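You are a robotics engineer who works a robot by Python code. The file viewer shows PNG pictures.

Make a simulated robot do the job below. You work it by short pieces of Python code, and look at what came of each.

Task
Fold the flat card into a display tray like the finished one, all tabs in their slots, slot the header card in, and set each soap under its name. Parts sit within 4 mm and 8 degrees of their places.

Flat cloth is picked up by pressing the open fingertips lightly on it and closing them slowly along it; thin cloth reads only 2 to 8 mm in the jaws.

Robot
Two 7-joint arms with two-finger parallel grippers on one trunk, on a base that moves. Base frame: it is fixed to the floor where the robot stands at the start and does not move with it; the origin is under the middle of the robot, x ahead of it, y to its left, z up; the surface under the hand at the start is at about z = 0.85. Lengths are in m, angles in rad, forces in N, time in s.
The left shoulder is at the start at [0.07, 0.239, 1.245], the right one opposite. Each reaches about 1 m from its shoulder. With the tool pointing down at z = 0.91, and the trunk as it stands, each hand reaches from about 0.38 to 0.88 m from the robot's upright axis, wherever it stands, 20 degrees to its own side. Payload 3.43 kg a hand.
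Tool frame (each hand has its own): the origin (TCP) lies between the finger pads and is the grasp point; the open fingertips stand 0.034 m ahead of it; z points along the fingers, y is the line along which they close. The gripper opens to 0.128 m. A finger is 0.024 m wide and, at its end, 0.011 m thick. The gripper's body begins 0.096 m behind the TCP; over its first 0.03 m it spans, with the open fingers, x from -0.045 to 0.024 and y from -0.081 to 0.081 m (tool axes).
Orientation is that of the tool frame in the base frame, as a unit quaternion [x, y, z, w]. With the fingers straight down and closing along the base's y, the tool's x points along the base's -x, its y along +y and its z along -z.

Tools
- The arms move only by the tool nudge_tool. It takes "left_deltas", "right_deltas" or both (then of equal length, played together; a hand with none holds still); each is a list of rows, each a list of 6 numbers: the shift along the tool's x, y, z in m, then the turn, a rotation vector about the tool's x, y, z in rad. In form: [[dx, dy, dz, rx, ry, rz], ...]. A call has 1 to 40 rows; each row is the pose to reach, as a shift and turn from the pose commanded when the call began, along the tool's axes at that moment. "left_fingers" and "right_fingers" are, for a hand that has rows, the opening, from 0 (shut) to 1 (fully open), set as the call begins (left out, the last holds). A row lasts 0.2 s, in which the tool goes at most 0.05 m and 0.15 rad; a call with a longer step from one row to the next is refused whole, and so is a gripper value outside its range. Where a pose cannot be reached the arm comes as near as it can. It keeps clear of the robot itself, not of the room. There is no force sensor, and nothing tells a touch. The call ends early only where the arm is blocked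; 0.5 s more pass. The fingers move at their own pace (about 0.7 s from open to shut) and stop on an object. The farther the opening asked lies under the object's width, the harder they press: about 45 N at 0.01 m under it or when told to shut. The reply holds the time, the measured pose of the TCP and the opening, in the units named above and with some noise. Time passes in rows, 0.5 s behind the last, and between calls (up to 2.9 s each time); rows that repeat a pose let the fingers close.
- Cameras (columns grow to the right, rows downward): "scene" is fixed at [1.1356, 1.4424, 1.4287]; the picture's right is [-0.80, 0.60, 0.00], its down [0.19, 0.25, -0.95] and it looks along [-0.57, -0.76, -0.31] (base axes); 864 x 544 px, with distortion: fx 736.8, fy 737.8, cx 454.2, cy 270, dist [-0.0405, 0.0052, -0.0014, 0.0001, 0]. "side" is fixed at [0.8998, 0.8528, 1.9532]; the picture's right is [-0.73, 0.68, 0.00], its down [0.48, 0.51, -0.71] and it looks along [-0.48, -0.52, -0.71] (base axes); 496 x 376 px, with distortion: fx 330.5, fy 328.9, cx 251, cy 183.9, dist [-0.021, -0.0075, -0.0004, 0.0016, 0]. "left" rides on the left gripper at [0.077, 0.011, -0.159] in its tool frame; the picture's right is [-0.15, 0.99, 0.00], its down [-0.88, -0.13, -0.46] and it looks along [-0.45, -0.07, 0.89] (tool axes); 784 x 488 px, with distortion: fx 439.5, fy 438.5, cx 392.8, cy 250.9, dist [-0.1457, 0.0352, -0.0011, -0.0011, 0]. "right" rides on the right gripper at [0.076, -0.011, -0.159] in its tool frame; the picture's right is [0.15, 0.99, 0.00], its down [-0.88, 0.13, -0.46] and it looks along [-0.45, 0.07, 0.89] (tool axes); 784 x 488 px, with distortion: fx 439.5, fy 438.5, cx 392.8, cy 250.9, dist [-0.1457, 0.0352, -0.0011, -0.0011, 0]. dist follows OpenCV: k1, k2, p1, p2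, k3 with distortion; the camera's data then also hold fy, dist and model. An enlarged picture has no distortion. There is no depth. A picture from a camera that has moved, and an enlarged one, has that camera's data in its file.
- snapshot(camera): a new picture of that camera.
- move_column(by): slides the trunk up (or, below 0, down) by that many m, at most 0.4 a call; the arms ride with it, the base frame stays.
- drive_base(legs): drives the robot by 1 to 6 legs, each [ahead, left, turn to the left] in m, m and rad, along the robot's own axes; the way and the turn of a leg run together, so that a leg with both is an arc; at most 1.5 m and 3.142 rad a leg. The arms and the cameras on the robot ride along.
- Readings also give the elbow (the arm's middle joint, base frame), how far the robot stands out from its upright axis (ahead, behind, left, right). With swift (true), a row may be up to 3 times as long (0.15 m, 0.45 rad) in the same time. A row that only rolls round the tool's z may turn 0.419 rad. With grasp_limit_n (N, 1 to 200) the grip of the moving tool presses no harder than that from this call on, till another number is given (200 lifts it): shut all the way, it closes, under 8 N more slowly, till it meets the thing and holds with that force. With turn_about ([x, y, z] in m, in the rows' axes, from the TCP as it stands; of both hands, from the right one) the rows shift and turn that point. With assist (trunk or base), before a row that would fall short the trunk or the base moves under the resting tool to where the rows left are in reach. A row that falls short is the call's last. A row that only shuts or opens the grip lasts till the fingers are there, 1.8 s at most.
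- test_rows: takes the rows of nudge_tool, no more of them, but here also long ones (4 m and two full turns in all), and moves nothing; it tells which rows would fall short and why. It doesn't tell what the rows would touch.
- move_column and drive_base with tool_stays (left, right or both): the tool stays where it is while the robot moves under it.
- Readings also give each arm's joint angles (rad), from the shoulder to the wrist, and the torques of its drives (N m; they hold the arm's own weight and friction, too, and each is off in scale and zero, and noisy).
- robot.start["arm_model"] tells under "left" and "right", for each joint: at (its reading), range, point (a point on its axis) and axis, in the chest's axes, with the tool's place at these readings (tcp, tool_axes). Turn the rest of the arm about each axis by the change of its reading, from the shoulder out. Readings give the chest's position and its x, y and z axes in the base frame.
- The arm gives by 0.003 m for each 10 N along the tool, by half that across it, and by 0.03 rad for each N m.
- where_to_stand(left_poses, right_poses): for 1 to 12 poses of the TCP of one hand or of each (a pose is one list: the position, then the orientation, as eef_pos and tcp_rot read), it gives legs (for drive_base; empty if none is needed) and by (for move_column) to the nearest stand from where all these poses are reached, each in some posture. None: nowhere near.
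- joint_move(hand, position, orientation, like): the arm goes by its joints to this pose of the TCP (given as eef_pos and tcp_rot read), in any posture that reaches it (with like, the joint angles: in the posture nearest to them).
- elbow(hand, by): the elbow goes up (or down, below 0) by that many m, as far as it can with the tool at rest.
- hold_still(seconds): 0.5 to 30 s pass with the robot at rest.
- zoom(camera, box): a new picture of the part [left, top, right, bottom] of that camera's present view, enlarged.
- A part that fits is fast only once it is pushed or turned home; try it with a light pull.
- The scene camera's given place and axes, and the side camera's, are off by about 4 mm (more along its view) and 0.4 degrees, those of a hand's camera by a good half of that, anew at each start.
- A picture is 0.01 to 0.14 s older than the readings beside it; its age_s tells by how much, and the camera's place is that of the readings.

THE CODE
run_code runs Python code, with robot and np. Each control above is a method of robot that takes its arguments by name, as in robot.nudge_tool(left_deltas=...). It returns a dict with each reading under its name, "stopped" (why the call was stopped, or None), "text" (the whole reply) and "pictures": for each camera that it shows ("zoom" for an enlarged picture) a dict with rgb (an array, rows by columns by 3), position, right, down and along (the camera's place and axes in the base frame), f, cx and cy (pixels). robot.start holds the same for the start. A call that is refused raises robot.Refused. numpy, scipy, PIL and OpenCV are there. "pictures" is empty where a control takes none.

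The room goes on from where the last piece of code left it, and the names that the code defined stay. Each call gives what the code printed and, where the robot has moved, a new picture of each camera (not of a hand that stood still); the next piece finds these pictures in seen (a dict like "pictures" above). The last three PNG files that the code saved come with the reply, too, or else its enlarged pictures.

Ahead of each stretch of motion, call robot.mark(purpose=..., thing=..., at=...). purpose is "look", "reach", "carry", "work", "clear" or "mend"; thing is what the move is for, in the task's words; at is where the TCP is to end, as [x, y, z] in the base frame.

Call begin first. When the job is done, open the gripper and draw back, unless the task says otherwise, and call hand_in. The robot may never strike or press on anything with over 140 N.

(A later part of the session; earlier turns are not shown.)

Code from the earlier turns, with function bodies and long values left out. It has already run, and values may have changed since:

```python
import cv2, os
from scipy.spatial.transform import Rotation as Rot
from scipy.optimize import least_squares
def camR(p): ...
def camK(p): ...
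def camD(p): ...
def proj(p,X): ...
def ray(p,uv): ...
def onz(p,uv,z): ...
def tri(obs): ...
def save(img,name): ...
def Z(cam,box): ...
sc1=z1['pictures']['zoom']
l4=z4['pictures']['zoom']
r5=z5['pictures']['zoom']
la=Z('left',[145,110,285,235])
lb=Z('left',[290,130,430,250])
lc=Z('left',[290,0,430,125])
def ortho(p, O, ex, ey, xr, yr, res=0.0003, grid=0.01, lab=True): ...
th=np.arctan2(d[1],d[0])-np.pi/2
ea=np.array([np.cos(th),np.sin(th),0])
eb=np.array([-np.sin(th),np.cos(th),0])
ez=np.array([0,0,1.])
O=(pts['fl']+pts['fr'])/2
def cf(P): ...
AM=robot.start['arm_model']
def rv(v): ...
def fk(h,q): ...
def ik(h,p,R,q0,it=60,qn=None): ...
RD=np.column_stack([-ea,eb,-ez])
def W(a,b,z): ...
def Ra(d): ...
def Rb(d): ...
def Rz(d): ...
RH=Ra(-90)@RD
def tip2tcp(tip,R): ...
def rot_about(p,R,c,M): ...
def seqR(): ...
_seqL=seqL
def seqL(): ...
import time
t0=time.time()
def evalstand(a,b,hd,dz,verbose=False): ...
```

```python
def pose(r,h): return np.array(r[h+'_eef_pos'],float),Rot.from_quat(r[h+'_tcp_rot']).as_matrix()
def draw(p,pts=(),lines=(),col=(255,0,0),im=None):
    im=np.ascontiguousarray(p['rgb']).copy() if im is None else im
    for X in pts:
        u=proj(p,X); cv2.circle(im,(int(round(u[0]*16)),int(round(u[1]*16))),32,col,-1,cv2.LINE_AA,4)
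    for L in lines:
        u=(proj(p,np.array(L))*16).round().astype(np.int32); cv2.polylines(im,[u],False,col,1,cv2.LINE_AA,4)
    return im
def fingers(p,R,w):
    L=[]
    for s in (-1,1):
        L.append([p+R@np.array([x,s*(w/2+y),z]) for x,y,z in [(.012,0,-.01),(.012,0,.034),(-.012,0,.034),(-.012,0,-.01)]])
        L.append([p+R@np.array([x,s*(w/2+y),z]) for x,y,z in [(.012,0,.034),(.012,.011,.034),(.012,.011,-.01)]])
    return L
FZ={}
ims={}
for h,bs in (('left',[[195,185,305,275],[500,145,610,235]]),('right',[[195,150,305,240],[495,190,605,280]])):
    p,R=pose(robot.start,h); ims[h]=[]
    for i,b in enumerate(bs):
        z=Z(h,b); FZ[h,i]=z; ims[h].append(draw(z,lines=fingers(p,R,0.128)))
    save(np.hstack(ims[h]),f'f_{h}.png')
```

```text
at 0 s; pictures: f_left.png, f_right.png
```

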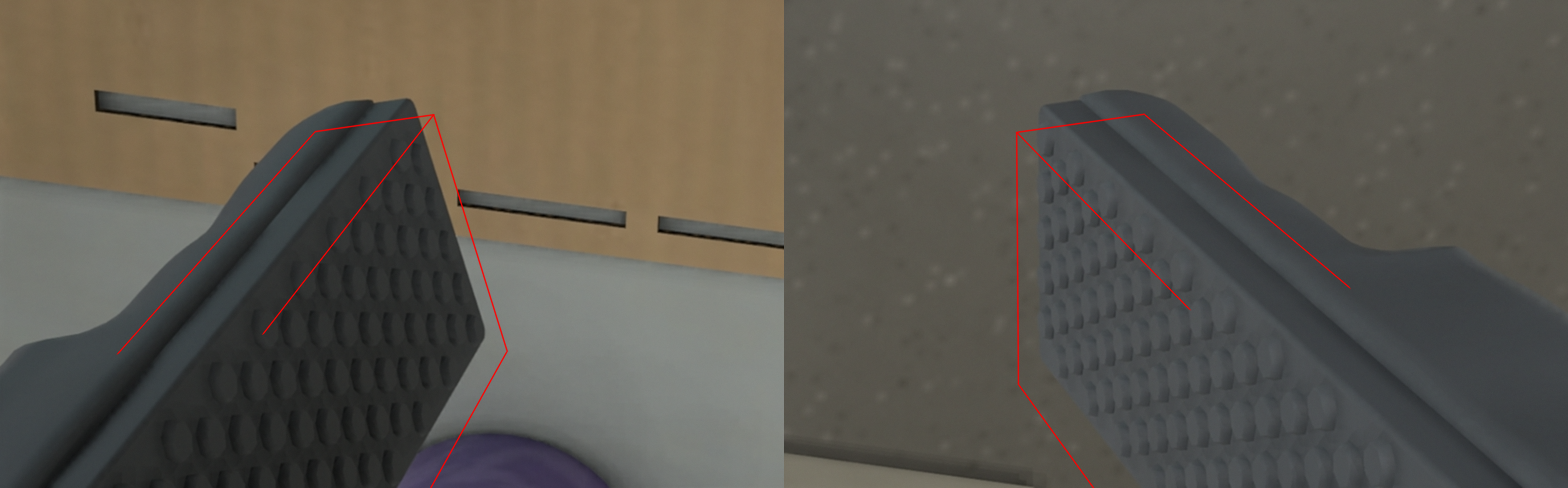

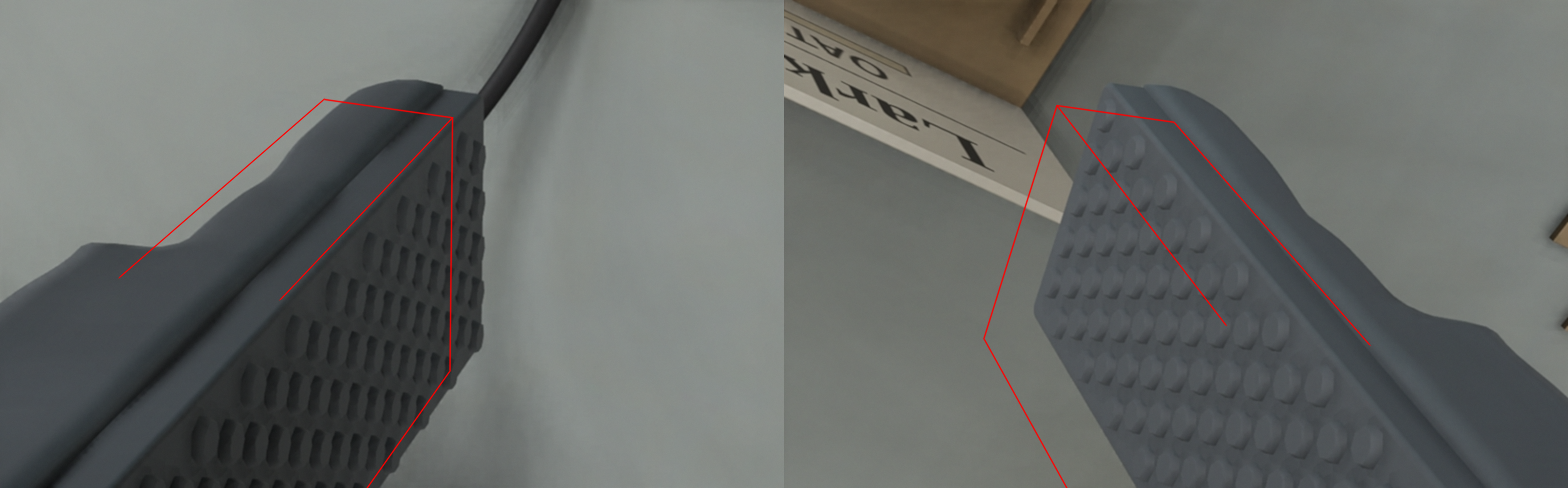

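```python
# keep sharp pictures from the start poses for calibration
V0={'l':[l4,la,lb,lc,Z('left',[140,0,290,120])],'r':[Z('right',[600,60,784,320]),r5]}
goal=W(-460,-10,0); x0,y0,h0=robot.start['robot x, y, heading']
dth=th-h0; D=rv([0,0,-h0])@np.array([goal[0]-x0,goal[1]-y0,0]); leg=rv([0,0,-dth/2])@D/np.sinc(dth/2/np.pi)
print(leg,dth)
robot.mark(purpose='reach',thing='flat card',at=list(W(103,406,242)))
r=robot.drive_base(legs=[[float(leg[0]),float(leg[1]),float(dth)]]); print(r['text'])
print(cf([*r['robot x, y, heading'][:2],0.857]))
```

```text
[0.0513 0.447  0.    ] -0.2903742313376173
clock: 2.6
left_eef_pos: [0.7795, 0.6642, 1.0987]
left_tcp_rot: [0.149, 0.989, -0.001, -0.002]
left_width: 0.1281
left_joint angles: [1.372, 1.061, -1.028, 1.817, -1.58, 1.95, -2.414]
left_joint torques: [15.7, 1.4, 12.2, 0.51, -0.05, 0.09, 0.01]
left_elbow: [0.5833, 0.9141, 1.2154]
right_eef_pos: [0.5819, 0.1919, 1.1241]
right_tcp_rot: [0.149, 0.989, -0.002, -0.002]
right_width: 0.1283
right_joint angles: [1.541, 0.471, -1.187, 1.99, -1.442, 1.92, -1.606]
right_joint torques: [20.8, 2.46, 9.53, 1.49, -0.28, -0.25, 0.4]
right_elbow: [0.4447, -0.0996, 1.2444]
trunk travel left (down, up): [-0.725, 0.215]
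robot x, y, heading: [0.118, 0.4266, -0.3]
stands out: [0.621, 0.299, 0.688, 0.479]
chest position: [0.1254, 0.4306, 1.2439]
chest axes: [[0.9558, -0.2941, -0.0045], [0.294, 0.9558, -0.0043], [0.0056, 0.0028, 1.0]]
[-455.0217  -18.8029    0.    ]
at 3 s; pictures: scene, right, left, side, 018_zoom.png, 019_zoom.png
```

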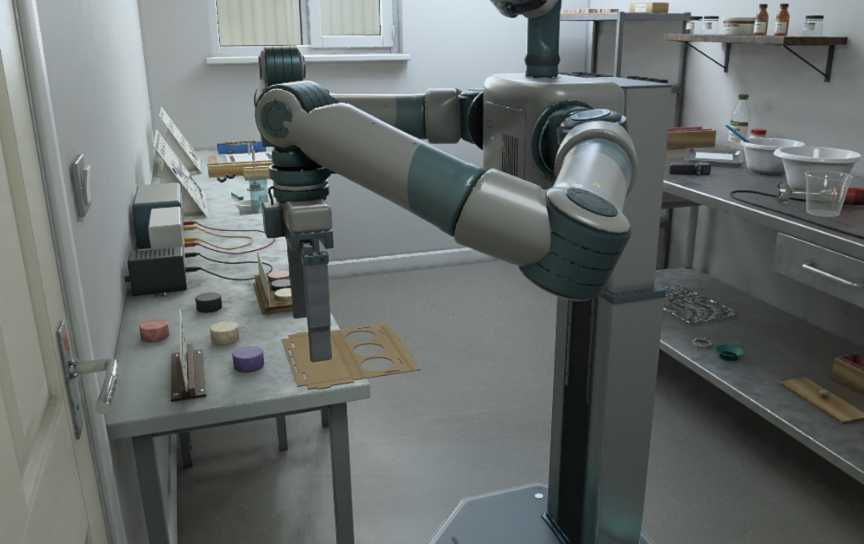

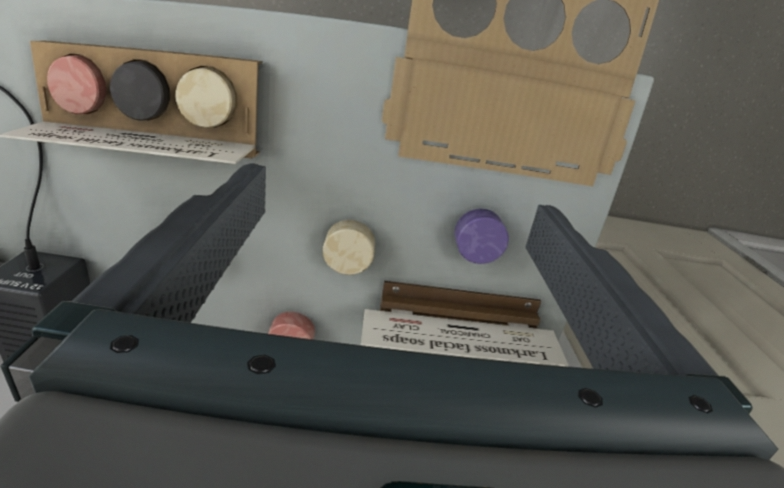

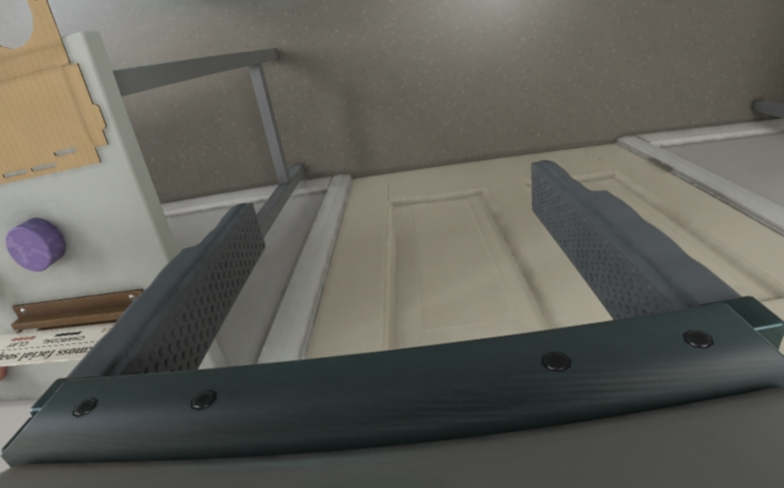

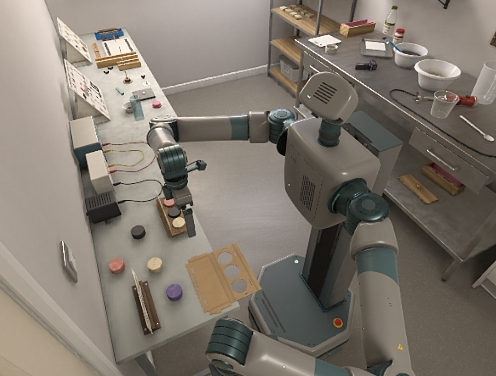

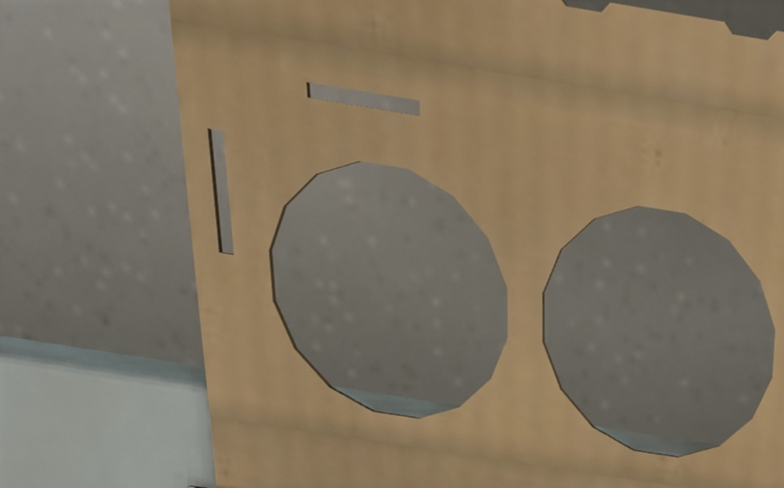

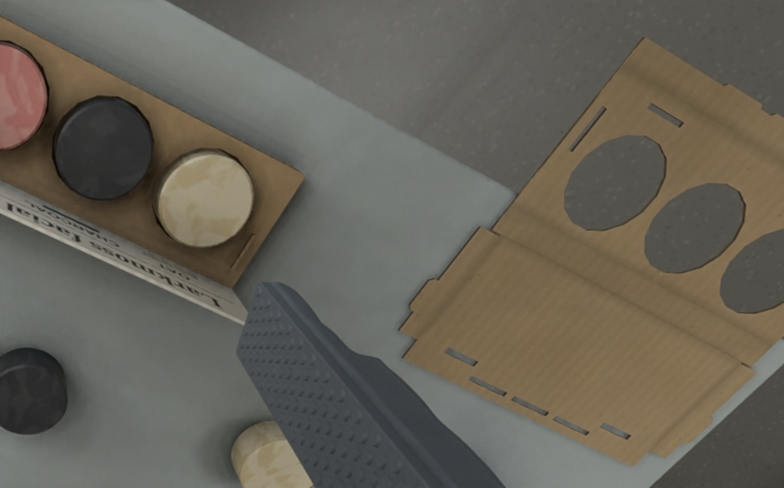

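```python
r1=r
hz=Z('right',[350,270,580,380]); save(hz['rgb'][::-1,::-1],'hdr.png')
V1={'r':[Z('right',[370,0,670,195]),Z('right',[380,40,530,190]),Z('right',[510,50,660,200])],'l':[Z('left',[0,0,150,200])]}
V1['soaps']=Z('right',[260,190,530,350]); V1['fin']=Z('right',[0,25,280,175])
save(V1['r'][0]['rgb'],'a.png'); save(V1['fin']['rgb'],'b.png')
```

```text
at 3 s; pictures: hdr.png, a.png, b.png
```

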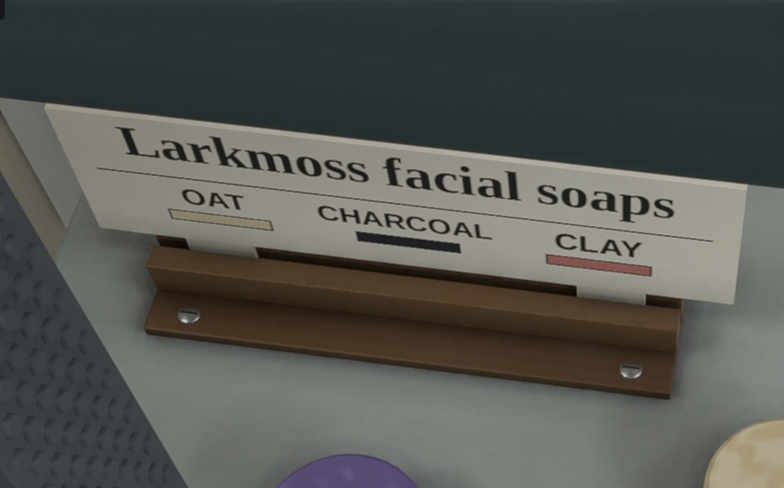

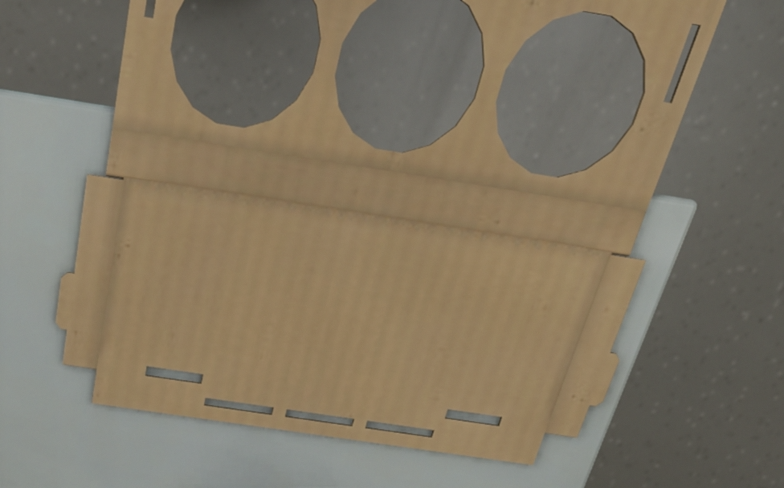

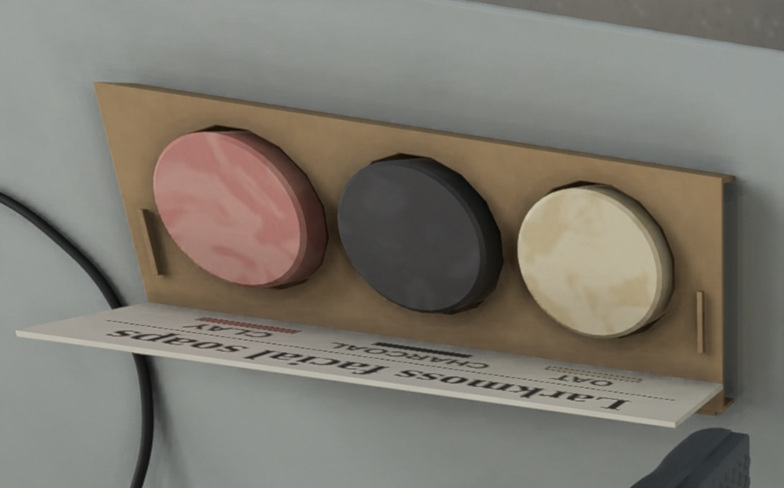

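```python
from scipy.ndimage import map_coordinates, gaussian_filter
DIM=dict(bw=104.3,bd=94,fw=119.7,f0=0,f1=78,tw=125.3,t0=39,t1=63,dw=112.5,we=-121,ss0=102.7,ss1=106.2,sa0=-57.5,sa1=-84,h0=57,h1=82.3,ha0=-94.3,ha1=-97.5,g0=74,g1=78,k0=84.2,k1=87.7)
def edges(D):
    E=[] # (p0,p1,outward normal) in card (a,b)
    for s in (1,-1):
        def add(p0,p1,n): E.append(((p0[0],s*p0[1]),(p1[0],s*p1[1]),(n[0],s*n[1])))
        add((D['bd'],3),(D['bd'],101),(1,0)); add((81,D['bw']),(92,D['bw']),(0,1))
        add((D['f1'],107),(D['f1'],118),(1,0)); add((3,D['fw']),(36,D['fw']),(0,1)); add((66,D['fw']),(76,D['fw']),(0,1))
        add((44,D['tw']),(58,D['tw']),(0,1)); add((D['f0'],114),(D['f0'],118.5),(-1,0))
        add((-4,D['dw']),(-118,D['dw']),(0,1)); add((D['we'],57),(D['we'],110),(-1,0))
        add((-60,D['ss0']),(-82,D['ss0']),(0,1)); add((-60,D['ss1']),(-82,D['ss1']),(0,-1))
        add((D['ha0'],60),(D['ha0'],80),(-1,0)); add((D['ha1'],60),(D['ha1'],80),(1,0))
        add((D['g0'],60),(D['g0'],80),(1,0)); add((D['g1'],60),(D['g1'],80),(-1,0))
        add((D['k0'],25),(D['k0'],50),(1,0)); add((D['k1'],25),(D['k1'],50),(-1,0))
    return E
def samples(D):
    P=[];N=[]
    for (p0,p1,n),(q0,q1,_) in zip(edges(D),E0):
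        m=max(2,int(np.hypot(q1[0]-q0[0],q1[1]-q0[1])/4))
        for t in np.linspace(0,1,m): P.append(np.array(p0)*(1-t)+np.array(p1)*t); N.append(n)
    return np.array(P),np.array(N,float)
E0=edges(DIM)
def cardW(cp,P):
    c,s=np.cos(cp[3]),np.sin(cp[3]); P=np.asarray(P)/1000
    return np.stack([cp[0]+c*P[:,0]-s*P[:,1],cp[1]+s*P[:,0]+c*P[:,1],np.full(len(P),cp[2])],1)
def corr(p,x):
    # x: shift (camera axes) and rotation vector (camera axes)
    q=dict(p); R=camR(p); q['position']=p['position']+R.T@x[:3]; R2=(R.T@rv(x[3:6])).T
    q['right'],q['down'],q['along']=R2; return q
def findedges(p,cp,D,rng):
    P,N=samples(D); im=gaussian_filter(p['rgb'].astype(float),(0.7,0.7,0)); H,Wd=im.shape[:2]
    f=im[...,0]-im[...,2]
    ts=np.arange(-rng,rng+1e-9,0.05); out=[]
    for i in range(len(P)):
        uv=proj(p,cardW(cp,P[i]+ts[:,None]*N[i]))
        if uv.min()<3 or uv[:,0].max()>Wd-4 or uv[:,1].max()>H-4: continue
        v=map_coordinates(f,[uv[:,1],uv[:,0]],order=1); g=-np.gradient(gaussian_filter(v,2))
        k=int(np.argmax(g>=0.75*g.max()))
        while k+1<len(g) and g[k+1]>g[k]: k+=1
        if k<4 or k>len(ts)-5: continue
        if v[max(0,k-14)]<25 or v[max(0,k-14)]-v[min(len(v)-1,k+14)]<12: continue
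        out.append((i,uv[k]))
    return out
def posefit(p,cp,D):
    x=np.zeros(6)
    for rng in (4.5,3,1.6,1.3):
        ob=findedges(corr(p,x),cp,D,rng); idx=np.array([o[0] for o in ob]); uv=np.array([o[1] for o in ob])
        P,N=samples(D)
        def res(x): return np.r_[eres(corr(p,x),cp,P[idx],N[idx],uv)/0.2,x[:3]/0.003,x[3:]/0.006]
        x=least_squares(res,x,loss='cauchy',f_scale=rng,x_scale=0.003).x
    e=eres(corr(p,x),cp,P[idx],N[idx],uv); k=np.abs(e)<0.7
    return x,idx[k],uv[k],e
def eres(p,cp,P,N,uv):
    T=np.stack([-N[:,1],N[:,0]],1)
    u0=proj(p,cardW(cp,P)); un=proj(p,cardW(cp,P+N))-u0; ut=proj(p,cardW(cp,P+T))-u0; d=uv-u0
    cr=lambda a,b:a[:,0]*b[:,1]-a[:,1]*b[:,0]
    return cr(d,ut)/cr(un,ut)
cp0=np.array([O[0],O[1],O[2],th])
sdz=Z('side',[180,238,268,320])
views=[('left',0,p) for p in V0['l']]+[('right',1,V0['r'][0])]+[('right',2,p) for p in V1['r']]+[('left',3,V1['l'][0]),('scene',4,sc1),('side',5,sdz)]
OBS=[]
for cam,g,p in views:
    x,idx,uv,e=posefit(p,cp0,DIM); OBS.append((cam,g,p,idx,uv)); print(cam,g,len(e),len(idx),np.median(np.abs(e)).round(3),x*1000)
```

```text
left 0 214 213 0.147 [-0.1331  2.4921 -0.1206  5.3749  1.2763 -0.6583]
left 0 57 57 0.084 [-1.0406  0.5866 -0.571   1.5776  3.3746 -0.4297]
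left 0 73 73 0.051 [ 1.0589 -0.3402  0.2062 -0.2313 -1.8837 -1.1256]
left 0 54 54 0.05 [ 0.0193 -1.6677  2.6997 -0.3045  0.9186  0.0627]
left 0 45 45 0.045 [ 0.5068  0.5775 -0.8764  1.6715  0.6714 -3.0316]
right 1 196 195 0.114 [ 2.3419  2.7124 -2.2484 -4.6088 -5.0663 -1.9451]
right 2 177 177 0.101 [-1.5812  2.4126 -3.5423 -1.3022 -1.7483 -0.9391]
right 2 112 112 0.052 [-1.9697  1.2278 -4.5721 -4.0869 -0.8851 -0.3   ]
right 2 90 90 0.075 [-0.8643  2.8987 -4.7836 -0.4667 -4.4084 -1.3529]
left 3 100 100 0.061 [-1.5935 -0.665   0.0765  1.9843 -1.6425 -1.1041]
scene 4 185 185 0.09 [ 2.4947 -2.8654  8.6618 -3.2238 -4.3453 -0.7335]
side 5 126 124 0.081 [ 18.6812  -0.111    0.5918   1.6889 -10.608    4.3217]
at 3 s; pictures: 029_zoom.png
```

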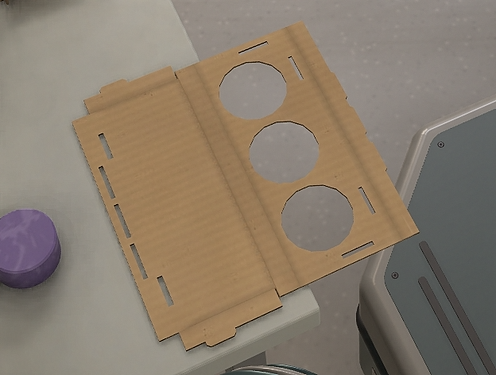

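```python
FO=[('left',0,(12,-1),(411,99)),('left',0,(-12,-1),(486,334)),('left',1,(12,1),(257,104)),('left',1,(-12,1),(257,350)),
    ('right',0,(12,-1),(484,93)),('right',0,(-12,-1),(482,348)),('right',1,(12,1),(324,83)),('right',1,(-12,1),(250,312))]
keys=[k for k in DIM if k not in ('t0','t1','sa0','sa1','h0','h1','f0')]
cams=['left','right','scene','side']
def unpack(x,ng):
    cp=cp0+x[:4]; C={c:x[4+6*i:10+6*i] for i,c in enumerate(cams)}; G=x[28:28+6*ng].reshape(ng,6); j=28+6*ng
    D=dict(DIM); D.update({k:DIM[k]+1000*x[j+i] for i,k in enumerate(keys)}); F=x[j+len(keys):]
    return cp,C,G,D,F
def baRes(x,ng,parts=False):
    cp,C,G,D,F=unpack(x,ng); P,N=samples(D); R=[]
    for cam,g,p,idx,uv in OBS:
        q=corr(p,C[cam]+(G[g] if cam in('left','right') else 0)); R.append(eres(q,cp,P[idx],N[idx],uv)/0.25)
    fr=[]
    for h,i,(fx,s),uv in FO:
        p,Rr=pose(robot.start,h); X=p+Rr@np.array([np.sign(fx)*(0.012+F[0]),s*(0.064+F[1]),0.034+F[2]])
        fr+=list((proj(corr(FZ[h,i],C[h]),X)-uv)/5)
    pr=[C[c]/np.array([.002,.002,.003,.003,.003,.003])/(1 if c in('left','right') else 1.8) for c in cams]
    out=R+[np.array(fr)]+pr+[(G/np.array([.0004]*3+[.0015]*3)).ravel(),x[28+6*ng:-3]/0.002,F/np.array([.001,.001,.0007])]
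    return out if parts else np.concatenate(out)
ng=6
sol=least_squares(baRes,np.zeros(28+6*ng+len(keys)+3),args=(ng,),x_scale=0.001,loss='soft_l1')
cp,CAL,G,D1,F=unpack(sol.x,ng); cov=np.linalg.inv(sol.jac.T@sol.jac); sd=np.sqrt(np.diag(cov))
print('card',cp,np.degrees(cp[3]),'sd',sd[:4]*1000)
for i,c in enumerate(cams): print(c,CAL[c]*1000,sd[4+6*i:10+6*i]*1000)
print(G*1000); print({k:round(v,2) for k,v in D1.items()}); print(F*1000)
print([np.std(a).round(2) for a in baRes(sol.x,ng,True)]); print(baRes(sol.x,ng,True)[len(OBS)])
```

```text
card [ 0.5618  0.3125  0.8505 -0.2944] -16.865592434194063 sd [0.7975 0.3903 1.7757 1.04  ]
left [-0.4906  2.4073  4.0057  3.8102  1.4441  2.4894] [0.3817 0.5091 1.9749 1.4689 1.4142 1.3557]
right [-2.6218  1.654   0.119  -2.7402 -5.1067  1.2003] [0.4351 0.4797 1.9862 1.2998 1.6009 1.2847]
scene [-1.9225  1.8103 -1.9804 -3.6071 -1.582   0.3798] [1.6293 1.8235 1.8711 0.3048 1.0551 0.5776]
side [ 5.013   4.3245 -5.7004  3.3333 -1.9171  0.1877] [3.9414 3.5442 1.9712 2.6912 2.5619 2.659 ]
[[-0.2042 -0.0656 -0.0764  0.5821 -0.21   -0.4429]
 [ 0.291   0.0232  0.3074 -0.1211 -0.7117 -0.1808]
 [-0.1118  0.1153 -0.3389 -0.699   0.677   0.3621]
 [-0.0202 -0.0019  0.0999  0.4383 -0.0108  0.4872]
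 [-0.      0.     -0.     -0.      0.      0.    ]
 [ 0.      0.      0.      0.      0.     -0.    ]]
{'bw': np.float64(105.21), 'bd': np.float64(94.54), 'fw': np.float64(120.78), 'f0': 0, 'f1': np.float64(78.85), 'tw': np.float64(126.17), 't0': 39, 't1': 63, 'dw': np.float64(113.22), 'we': np.float64(-122.36), 'ss0': np.float64(103.39), 'ss1': np.float64(106.79), 'sa0': -57.5, 'sa1': -84, 'h0': 57, 'h1': 82.3, 'ha0': np.float64(-95.11), 'ha1': np.float64(-98.21), 'g0': np.float64(74.35), 'g1': np.float64(78.57), 'k0': np.float64(84.78), 'k1': np.float64(88.2)}
[-0.2699  0.8249 -0.0411]
[np.float64(0.75), np.float64(0.4), np.float64(0.37), np.float64(0.3), np.float64(0.23), np.float64(0.63), np.float64(0.42), np.float64(0.27), np.float64(0.24), np.float64(0.34), np.float64(0.68), np.float64(0.41), np.float64(0.44), np.float64(0.56), np.float64(0.92), np.float64(0.39), np.float64(0.86), np.float64(0.31), np.float64(0.35), np.float64(0.47)]
[ 0.2101 -0.394   0.0993 -0.0447 -0.004  -0.0176  0.219   1.3367 -0.0125  0.3307 -0.2114 -0.9347 -0.2208  0.0277 -0.1133  0.0914]
at 3 s; pictures: none, as the robot has not moved
```

```python
DIM=D1
def setframe(o,t):
    global O,th,ea,eb,RD,RH
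    O=np.array(o,float); th=t; ea=np.array([np.cos(t),np.sin(t),0]); eb=np.array([-np.sin(t),np.cos(t),0])
    RD=np.column_stack([-ea,eb,-ez]); RH=Ra(-90)@RD
setframe([cp[0],cp[1],0.8505],cp[3])   # z=0: about the card's mid plane
def meas(n=6):
    rs=[robot.snapshot(camera='side') for i in range(n)]; out={}
    for h in ('left','right'):
        out[h]=(np.mean([x[h+'_eef_pos'] for x in rs],0),Rot.from_quat([x[h+'_tcp_rot'] for x in rs]).mean().as_matrix())
    out['r']=rs[-1]; return out
CMD={}
def rows(h,poses):
    p0,R0=CMD[h]
    return [[float(v) for v in np.r_[R0.T@(p-p0),Rot.from_matrix(R0.T@R).as_rotvec()]] for p,R in poses]
def lerp(A,B,t):
    w=Rot.from_matrix(B[1]@A[1].T).as_rotvec(); return A[0]+(B[0]-A[0])*t,rv(w*t)@A[1]
def dense(way,n=30):
    out=[way[0]]
    for A,B in zip(way[:-1],way[1:]): out+=[lerp(A,B,k/n) for k in range(1,n+1)]
    return out
def timed(path,v=0.04,w=0.13,n=None,ease=0.35):
    s=np.r_[0,np.cumsum([max(np.linalg.norm(B[0]-A[0])/v,Rot.from_matrix(B[1]@A[1].T).magnitude()/w,1e-9) for A,B in zip(path[:-1],path[1:])])]
    if n is None: n=max(1,int(np.ceil(s[-1]*1.12)))
    t=np.arange(1,n+1)/n; u=t-0.12*np.sin(2*np.pi*t)/(2*np.pi) if n>2 else t
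    out=[]
    for x in u*s[-1]:
        i=min(len(s)-2,max(0,np.searchsorted(s,x)-1)); out.append(lerp(path[i],path[i+1],min(1,(x-s[i])/(s[i+1]-s[i]))))
    return out
def line(h,*way,**k): return timed(dense([CMD[h]]+list(way)),**k)
def arc(A,c,axis,deg,n=40): return [rot_about(A[0],A[1],c,rv(axis*np.radians(deg*k/n))) for k in range(n+1)]
def args(L,R):
    n=max(len(L or []),len(R or [])); k={}
    for h,P in (('left',L),('right',R)):
        if P: k[h+'_deltas']=rows(h,list(P)+[P[-1]]*(n-len(P)))
    return k
def test(L=None,R=None): print(robot.test_rows(**args(L,R))['text'])
def report(r,hs):
    for h in hs:
        p,Rr=pose(r,h)
        print(h,'tcp',cf(p).round(1),'err mm',(cf(p)-cf(CMD[h][0])).round(1),'rot err deg',np.degrees(np.array([ea,eb,ez])@Rot.from_matrix(Rr@CMD[h][1].T).as_rotvec()).round(2),'w',r[h+'_width'],'q',r[h+'_joint angles'],'tq',r[h+'_joint torques'])
def go(L=None,R=None,lw=None,rw=None,**kw):
    k=args(L,R)
    if lw is not None: k['left_fingers']=min(1,lw/128)
    if rw is not None: k['right_fingers']=min(1,rw/128)
    r=robot.nudge_tool(**k,**kw)
    if L: CMD['left']=L[-1]
    if R: CMD['right']=R[-1]
    if r['stopped']: print('STOPPED',r['stopped'],r['text'])
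    report(r,[h for h,P in (('left',L),('right',R)) if P]); return r
def mark(purpose,thing,P): robot.mark(purpose=purpose,thing=thing,at=[float(v) for v in P[0]])
PRE=(W(-126,150+34,0),RH)
mark('reach','flat card',PRE)
r=robot.move_column(by=-0.14); print(r['text'])
m=meas(); CMD['left']=m['left']; CMD['right']=m['right']
print(m['r']['left_eef_pos'],m['left'][0],cf(m['left'][0]),cf(m['right'][0]))
PARK=(W(20,-380,190),Ra(25)@RD)
L=line('left',PRE); Rr=line('right',PARK,n=len(L)); print(len(L)); test(L,Rr)
```

```text
clock: 4.8
left_eef_pos: [0.778, 0.6619, 0.9605]
left_tcp_rot: [0.149, 0.989, 0.0, -0.001]
left_width: 0.1281
left_joint angles: [1.361, 1.061, -1.019, 1.813, -1.585, 1.95, -2.421]
left_joint torques: [14.8, 2.12, 12.11, -0.68, -0.24, -0.06, -0.07]
left_elbow: [0.5823, 0.9122, 1.0759]
right_eef_pos: [0.5825, 0.1911, 0.9874]
right_tcp_rot: [0.149, 0.989, -0.001, 0.0]
right_width: 0.1283
right_joint angles: [1.539, 0.466, -1.187, 1.986, -1.445, 1.92, -1.606]
right_joint torques: [20.39, 0.25, 7.87, 1.1, -0.3, -0.22, 0.02]
right_elbow: [0.4432, -0.0964, 1.1102]
trunk travel left (down, up): [-0.585, 0.355]
robot x, y, heading: [0.118, 0.4265, -0.3]
stands out: [0.62, 0.299, 0.685, 0.48]
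chest position: [0.123, 0.428, 1.106]
chest axes: [[0.9558, -0.294, -0.004], [0.294, 0.9558, -0.0012], [0.0042, -0.0001, 1.0]]
Traceback (most recent call last):
  File "code15", line 56, in <module>
    m=meas(); CMD['left']=m['left']; CMD['right']=m['right']
  File "code15", line 11, in meas
    out[h]=(np.mean([x[h+'_eef_pos'] for x in rs],0),Rot.from_quat([x[h+'_tcp_rot'] for x in rs]).mean().as_matrix())
                     ~^^^^^^^^^^^^^^
KeyError: 'left_eef_pos'
at 5 s; pictures: scene, right, left, side
```

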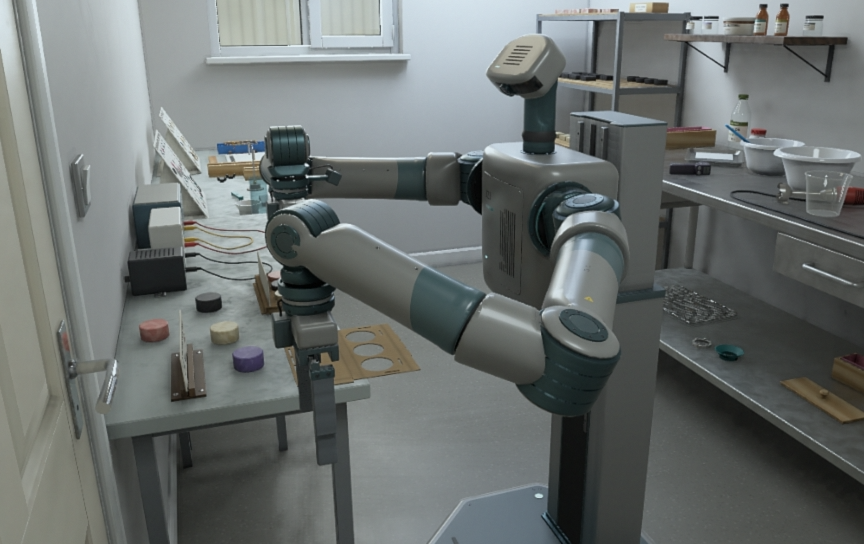

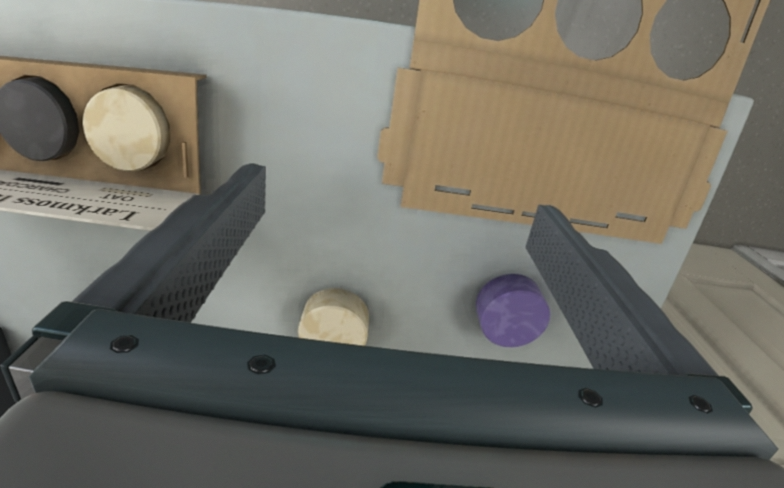

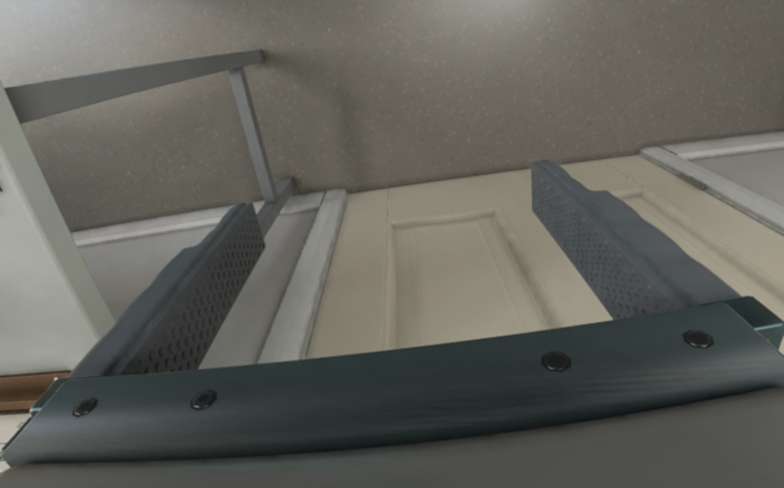

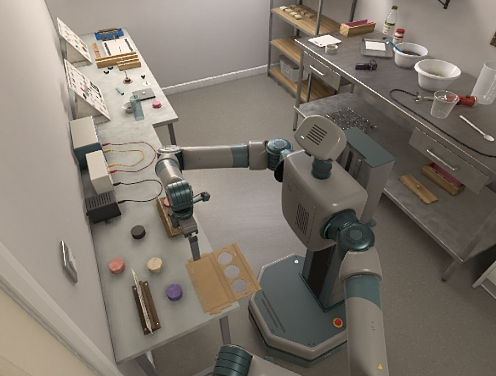

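```python
r2=r
for i in range(2):
    s=robot.snapshot(camera='right'); print(s.keys(),s['pictures']['right']['position'],s['pictures']['right']['along'])
V2=[Z('right',[370,0,770,250]),Z('right',[370,50,560,230]),Z('right',[560,60,760,250])]
cp0=cp.copy(); DIM0=dict(DIM)
for p in V2:
    pc=corr(p,CAL['right']); x,idx,uv,e=posefit(pc,cp0,DIM); OBS.append(('right',6,p,idx,uv)); print(len(e),len(idx),np.median(np.abs(e)).round(3),x*1000)
def solveBA(ng):
    global cp,CAL,G,D1,F
    sol=least_squares(baRes,np.zeros(28+6*ng+len(keys)+3),args=(ng,),x_scale=0.001,loss='soft_l1')
    cp,CAL,G,D1,F=unpack(sol.x,ng); sd=np.sqrt(np.diag(np.linalg.inv(sol.jac.T@sol.jac)))
    print('card',cp,np.degrees(cp[3]),'sd',sd[:4]*1000)
    for i,c in enumerate(cams): print(c,CAL[c]*1000,sd[4+6*i:10+6*i]*1000)
    print(G*1000); print({k:round(float(v),2) for k,v in D1.items()}); print(F*1000)
solveBA(7)
CMD['left']=pose(r2,'left'); CMD['right']=pose(r2,'right')
PARK=(W(20,-380,190),Ra(25)@RD)
L=line('left',PRE); Rr=line('right',PARK,n=len(L)); print(len(L)); test(L,Rr)
save(np.zeros((8,8,3)),'x.png')
```

```text
dict_keys(['stopped', 'text', 'taken', 'pictures']) [0.5047 0.2021 1.1468] [ 0.4482 -0.0714 -0.8911]
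dict_keys(['stopped', 'text', 'taken', 'pictures']) [0.5047 0.2021 1.1468] [ 0.4482 -0.0714 -0.8911]
164 164 0.051 [-0.3391 -0.1175  0.306  -2.2951  1.0335  1.6745]
79 79 0.045 [-0.6014  0.2028  0.475  -0.8229  1.6883  2.167 ]
72 72 0.051 [ 0.2718  0.3411 -0.0125 -1.0446 -0.893   0.9195]
card [ 0.5618  0.3125  0.8504 -0.2943] -16.86245694185613 sd [0.7808 0.3501 1.7664 1.0401]
left [-0.4642  2.3969  3.9133  3.8034  1.408   2.4512] [0.3781 0.5076 1.9702 1.4742 1.4005 1.3574]
right [-2.7377  1.5461  0.1289 -3.282  -4.7312  1.6482] [0.3952 0.4568 1.9604 1.1307 1.4166 1.2434]
scene [-1.6885  1.8124 -2.3146 -3.5953 -1.648   0.3839] [1.6237 1.8167 1.7561 0.3011 1.0526 0.5778]
side [ 5.232   4.3454 -6.0024  3.4213 -2.0066  0.1767] [3.9846 3.562  1.9131 2.7071 2.5871 2.6842]
[[-0.1633 -0.0984 -0.098   0.6318 -0.1775 -0.459 ]
 [ 0.3179  0.0284  0.231   0.3697 -0.9804 -0.5951]
 [-0.1235  0.1044 -0.4394 -0.313   0.5829 -0.0378]
 [ 0.008  -0.014   0.0975  0.5457  0.1333  0.5249]
 [ 0.     -0.     -0.      0.     -0.      0.    ]
 [-0.      0.      0.     -0.      0.     -0.    ]
 [-0.0627  0.044   0.1057 -1.3     0.0693  1.1243]]
{'bw': 105.24, 'bd': 94.58, 'fw': 120.82, 'f0': 0.0, 'f1': 78.88, 'tw': 126.22, 't0': 39.0, 't1': 63.0, 'dw': 113.25, 'we': -122.39, 'ss0': 103.43, 'ss1': 106.83, 'sa0': -57.5, 'sa1': -84.0, 'h0': 57.0, 'h1': 82.3, 'ha0': -95.13, 'ha1': -98.24, 'g0': 74.38, 'g1': 78.59, 'k0': 84.81, 'k1': 88.21}
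[-0.2631  0.8383 -0.0406]
14
every row is in reach
at 5 s; pictures: scene, side, x.png
```

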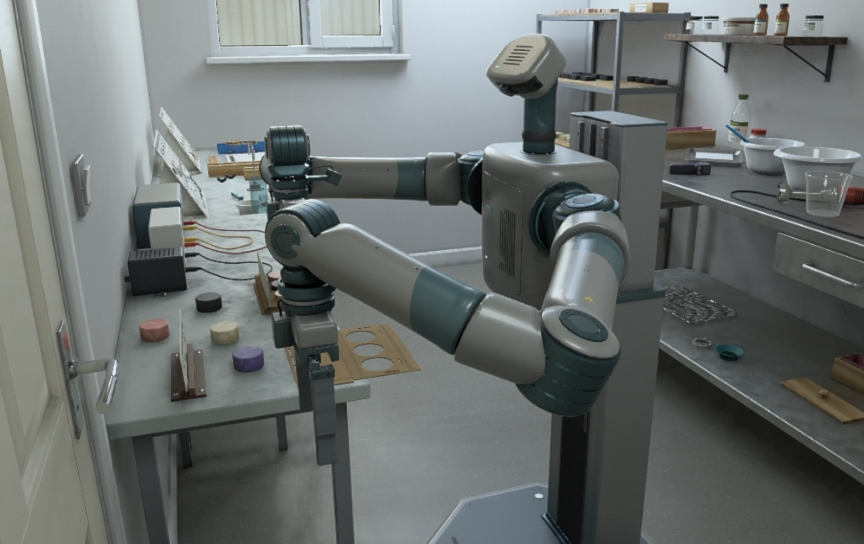

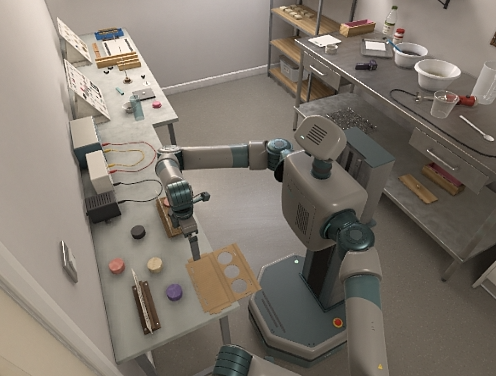

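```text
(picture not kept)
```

```python
mark('reach','flat card',PRE)
r=go(L,Rr,lw=26,rw=0)
def ZC_(cam,box): return corr(Z(cam,box),CAL[cam])
e1=Z('left',[250,60,600,300])
```

```text
left tcp [-127.7  184.2    0.4] err mm [-1.7  0.2  0.4] rot err deg [-0.16 -0.02  0.28] w 0.0254 q [-0.319, 0.876, 0.017, 2.201, -0.792, 1.103, -3.016] tq [3.53, 9.84, 8.48, 4.6, 0.8, -0.06, -0.1]
right tcp [  19.5 -381.9  185.4] err mm [-0.5 -1.9 -4.6] rot err deg [-0.25  0.04  0.03] w 0.0 q [1.55, 1.267, -1.115, 1.958, -1.08, 1.672, -2.342] tq [14.33, 2.31, 7.65, 0.34, 0.35, -0.57, 0.02]
at 9 s; pictures: scene, right, left, side, 046_zoom.png
```

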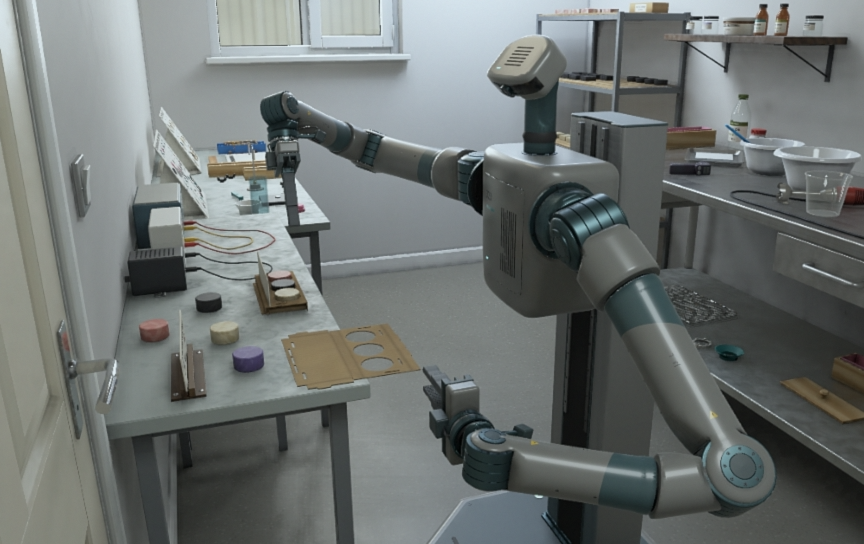

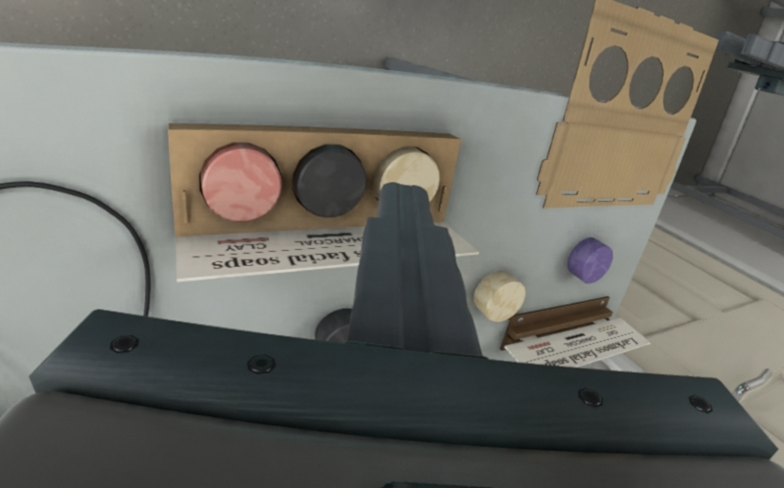

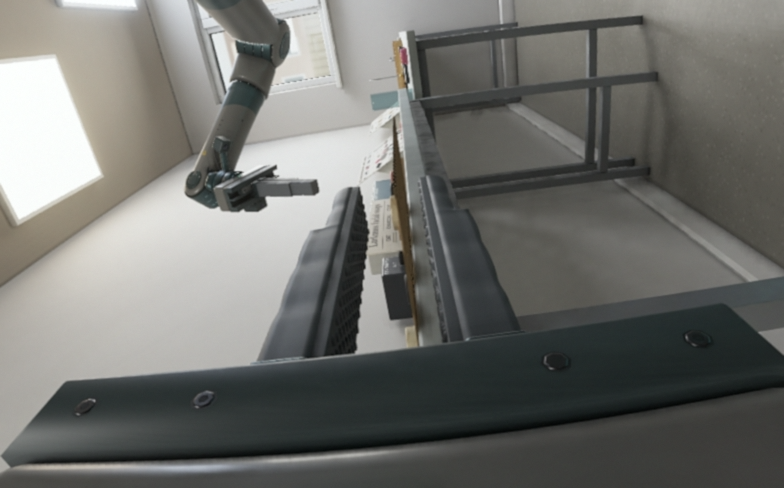

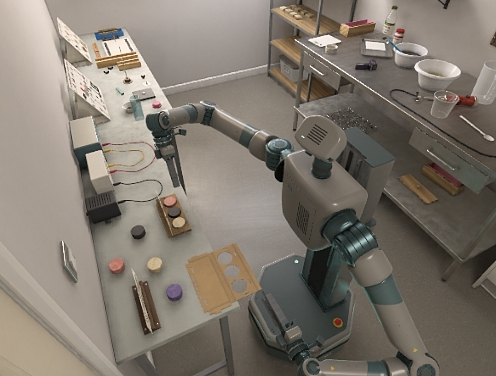

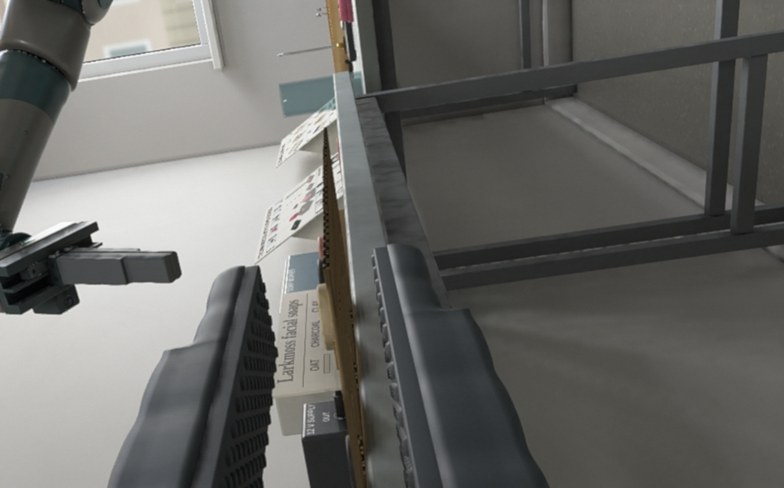

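```python
r3=r; print(r['text'])
def outline(z=0,db=0,da=0):
    D=DIM; h=[(D['bd'],0),(D['bd'],D['bw']),(D['f1'],D['bw']),(D['f1'],D['fw']),(63,D['fw']),(63,D['tw']),(39,D['tw']),(39,D['fw']),(0,D['fw']),(0,D['dw']),(-19,D['dw']),(-106.7,D['dw']),(D['we'],D['dw']),(D['we'],0)]
    return [[W(a+da,s*b+db,z) for a,b in h] for s in (1,-1)]
e2=ZC_('left',[340,135,470,245]); e3=ZC_('left',[350,225,480,345])
p,R=pose(r,'left')
def rot90(im): return np.ascontiguousarray(np.rot90(im,-1))
im1=draw(e2,lines=outline(0)+fingers(p,R,r['left_width'])); im2=draw(e3,lines=outline(0))
save(np.vstack([np.hstack([e2['rgb'],im1]),np.hstack([e3['rgb'],im2])]),'a.png')
V3=[Z('right',[520,0,730,220])]
```

```text
clock: 9.2
left_eef_pos: [0.4931, 0.5258, 0.8509]
left_tcp_rot: [-0.102, -0.699, 0.701, 0.102]
left_width: 0.0254
left_joint angles: [-0.319, 0.876, 0.017, 2.201, -0.792, 1.103, -3.016]
left_joint torques: [3.53, 9.84, 8.48, 4.6, 0.8, -0.06, -0.1]
left_elbow: [0.302, 0.9705, 0.8349]
right_eef_pos: [0.4697, -0.0586, 1.0359]
right_tcp_rot: [0.143, 0.966, 0.212, 0.031]
right_width: 0.0
right_joint angles: [1.55, 1.267, -1.115, 1.958, -1.08, 1.672, -2.342]
right_joint torques: [14.33, 2.31, 7.65, 0.34, 0.35, -0.57, 0.02]
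right_elbow: [0.1418, -0.2524, 1.1166]
left joints allow a turn about the tool's z of: [0.524, -6.283]
right joints allow a turn about the tool's z of: [5.411, -0.698]
trunk travel left (down, up): [-0.585, 0.355]
robot x, y, heading: [0.118, 0.4266, -0.3]
stands out: [0.536, 0.299, 0.656, 0.719]
chest position: [0.1204, 0.4265, 1.1046]
chest axes: [[0.9558, -0.2939, -0.0023], [0.2939, 0.9558, 0.0002], [0.0021, -0.0009, 1.0]]
at 9 s; pictures: a.png
```

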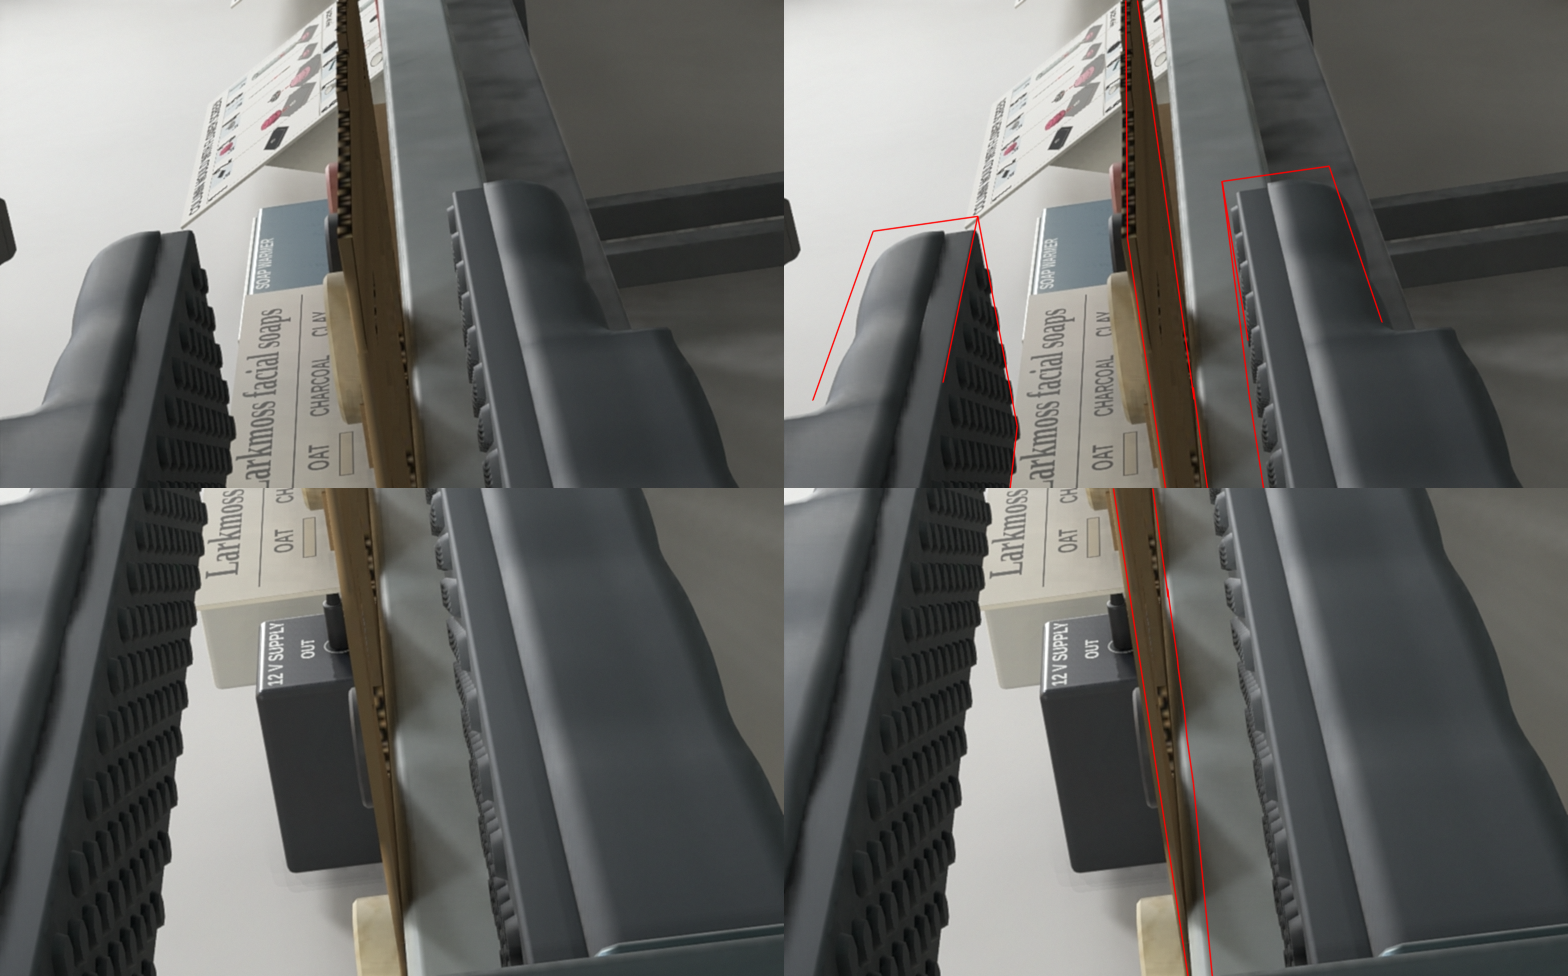

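```python
setframe([cp[0],cp[1],0.8507],cp[3])
def sync(r,h,k=0.8): CMD[h]=lerp(CMD[h],pose(r,h),k)
sync(r,'left',1); sync(r,'right',1)
G1=(W(-126,78+34,0),RH)
mark('reach','back wall of the flat card',G1)
r=go(line('left',G1,v=0.03))
p,R=pose(r,'left'); e2=ZC_('left',[330,120,480,260]); s1=ZC_('scene',[340,320,460,400])
save(np.vstack([draw(e2,lines=outline(0)),draw(s1,lines=outline(0.8)+fingers(p,R,r['left_width']))[:,:784]]),'a.png')
```

```text
left tcp [-124.4  113.    -2. ] err mm [ 1.6  1.  -2. ] rot err deg [ 0.25 -0.04  0.03] w 0.0254 q [-0.206, 0.712, -0.093, 2.285, -1.04, 1.066, -2.81] tq [4.31, 8.09, 6.82, 5.87, 0.69, -0.41, -0.04]
at 11 s; pictures: scene, left, side, a.png
```

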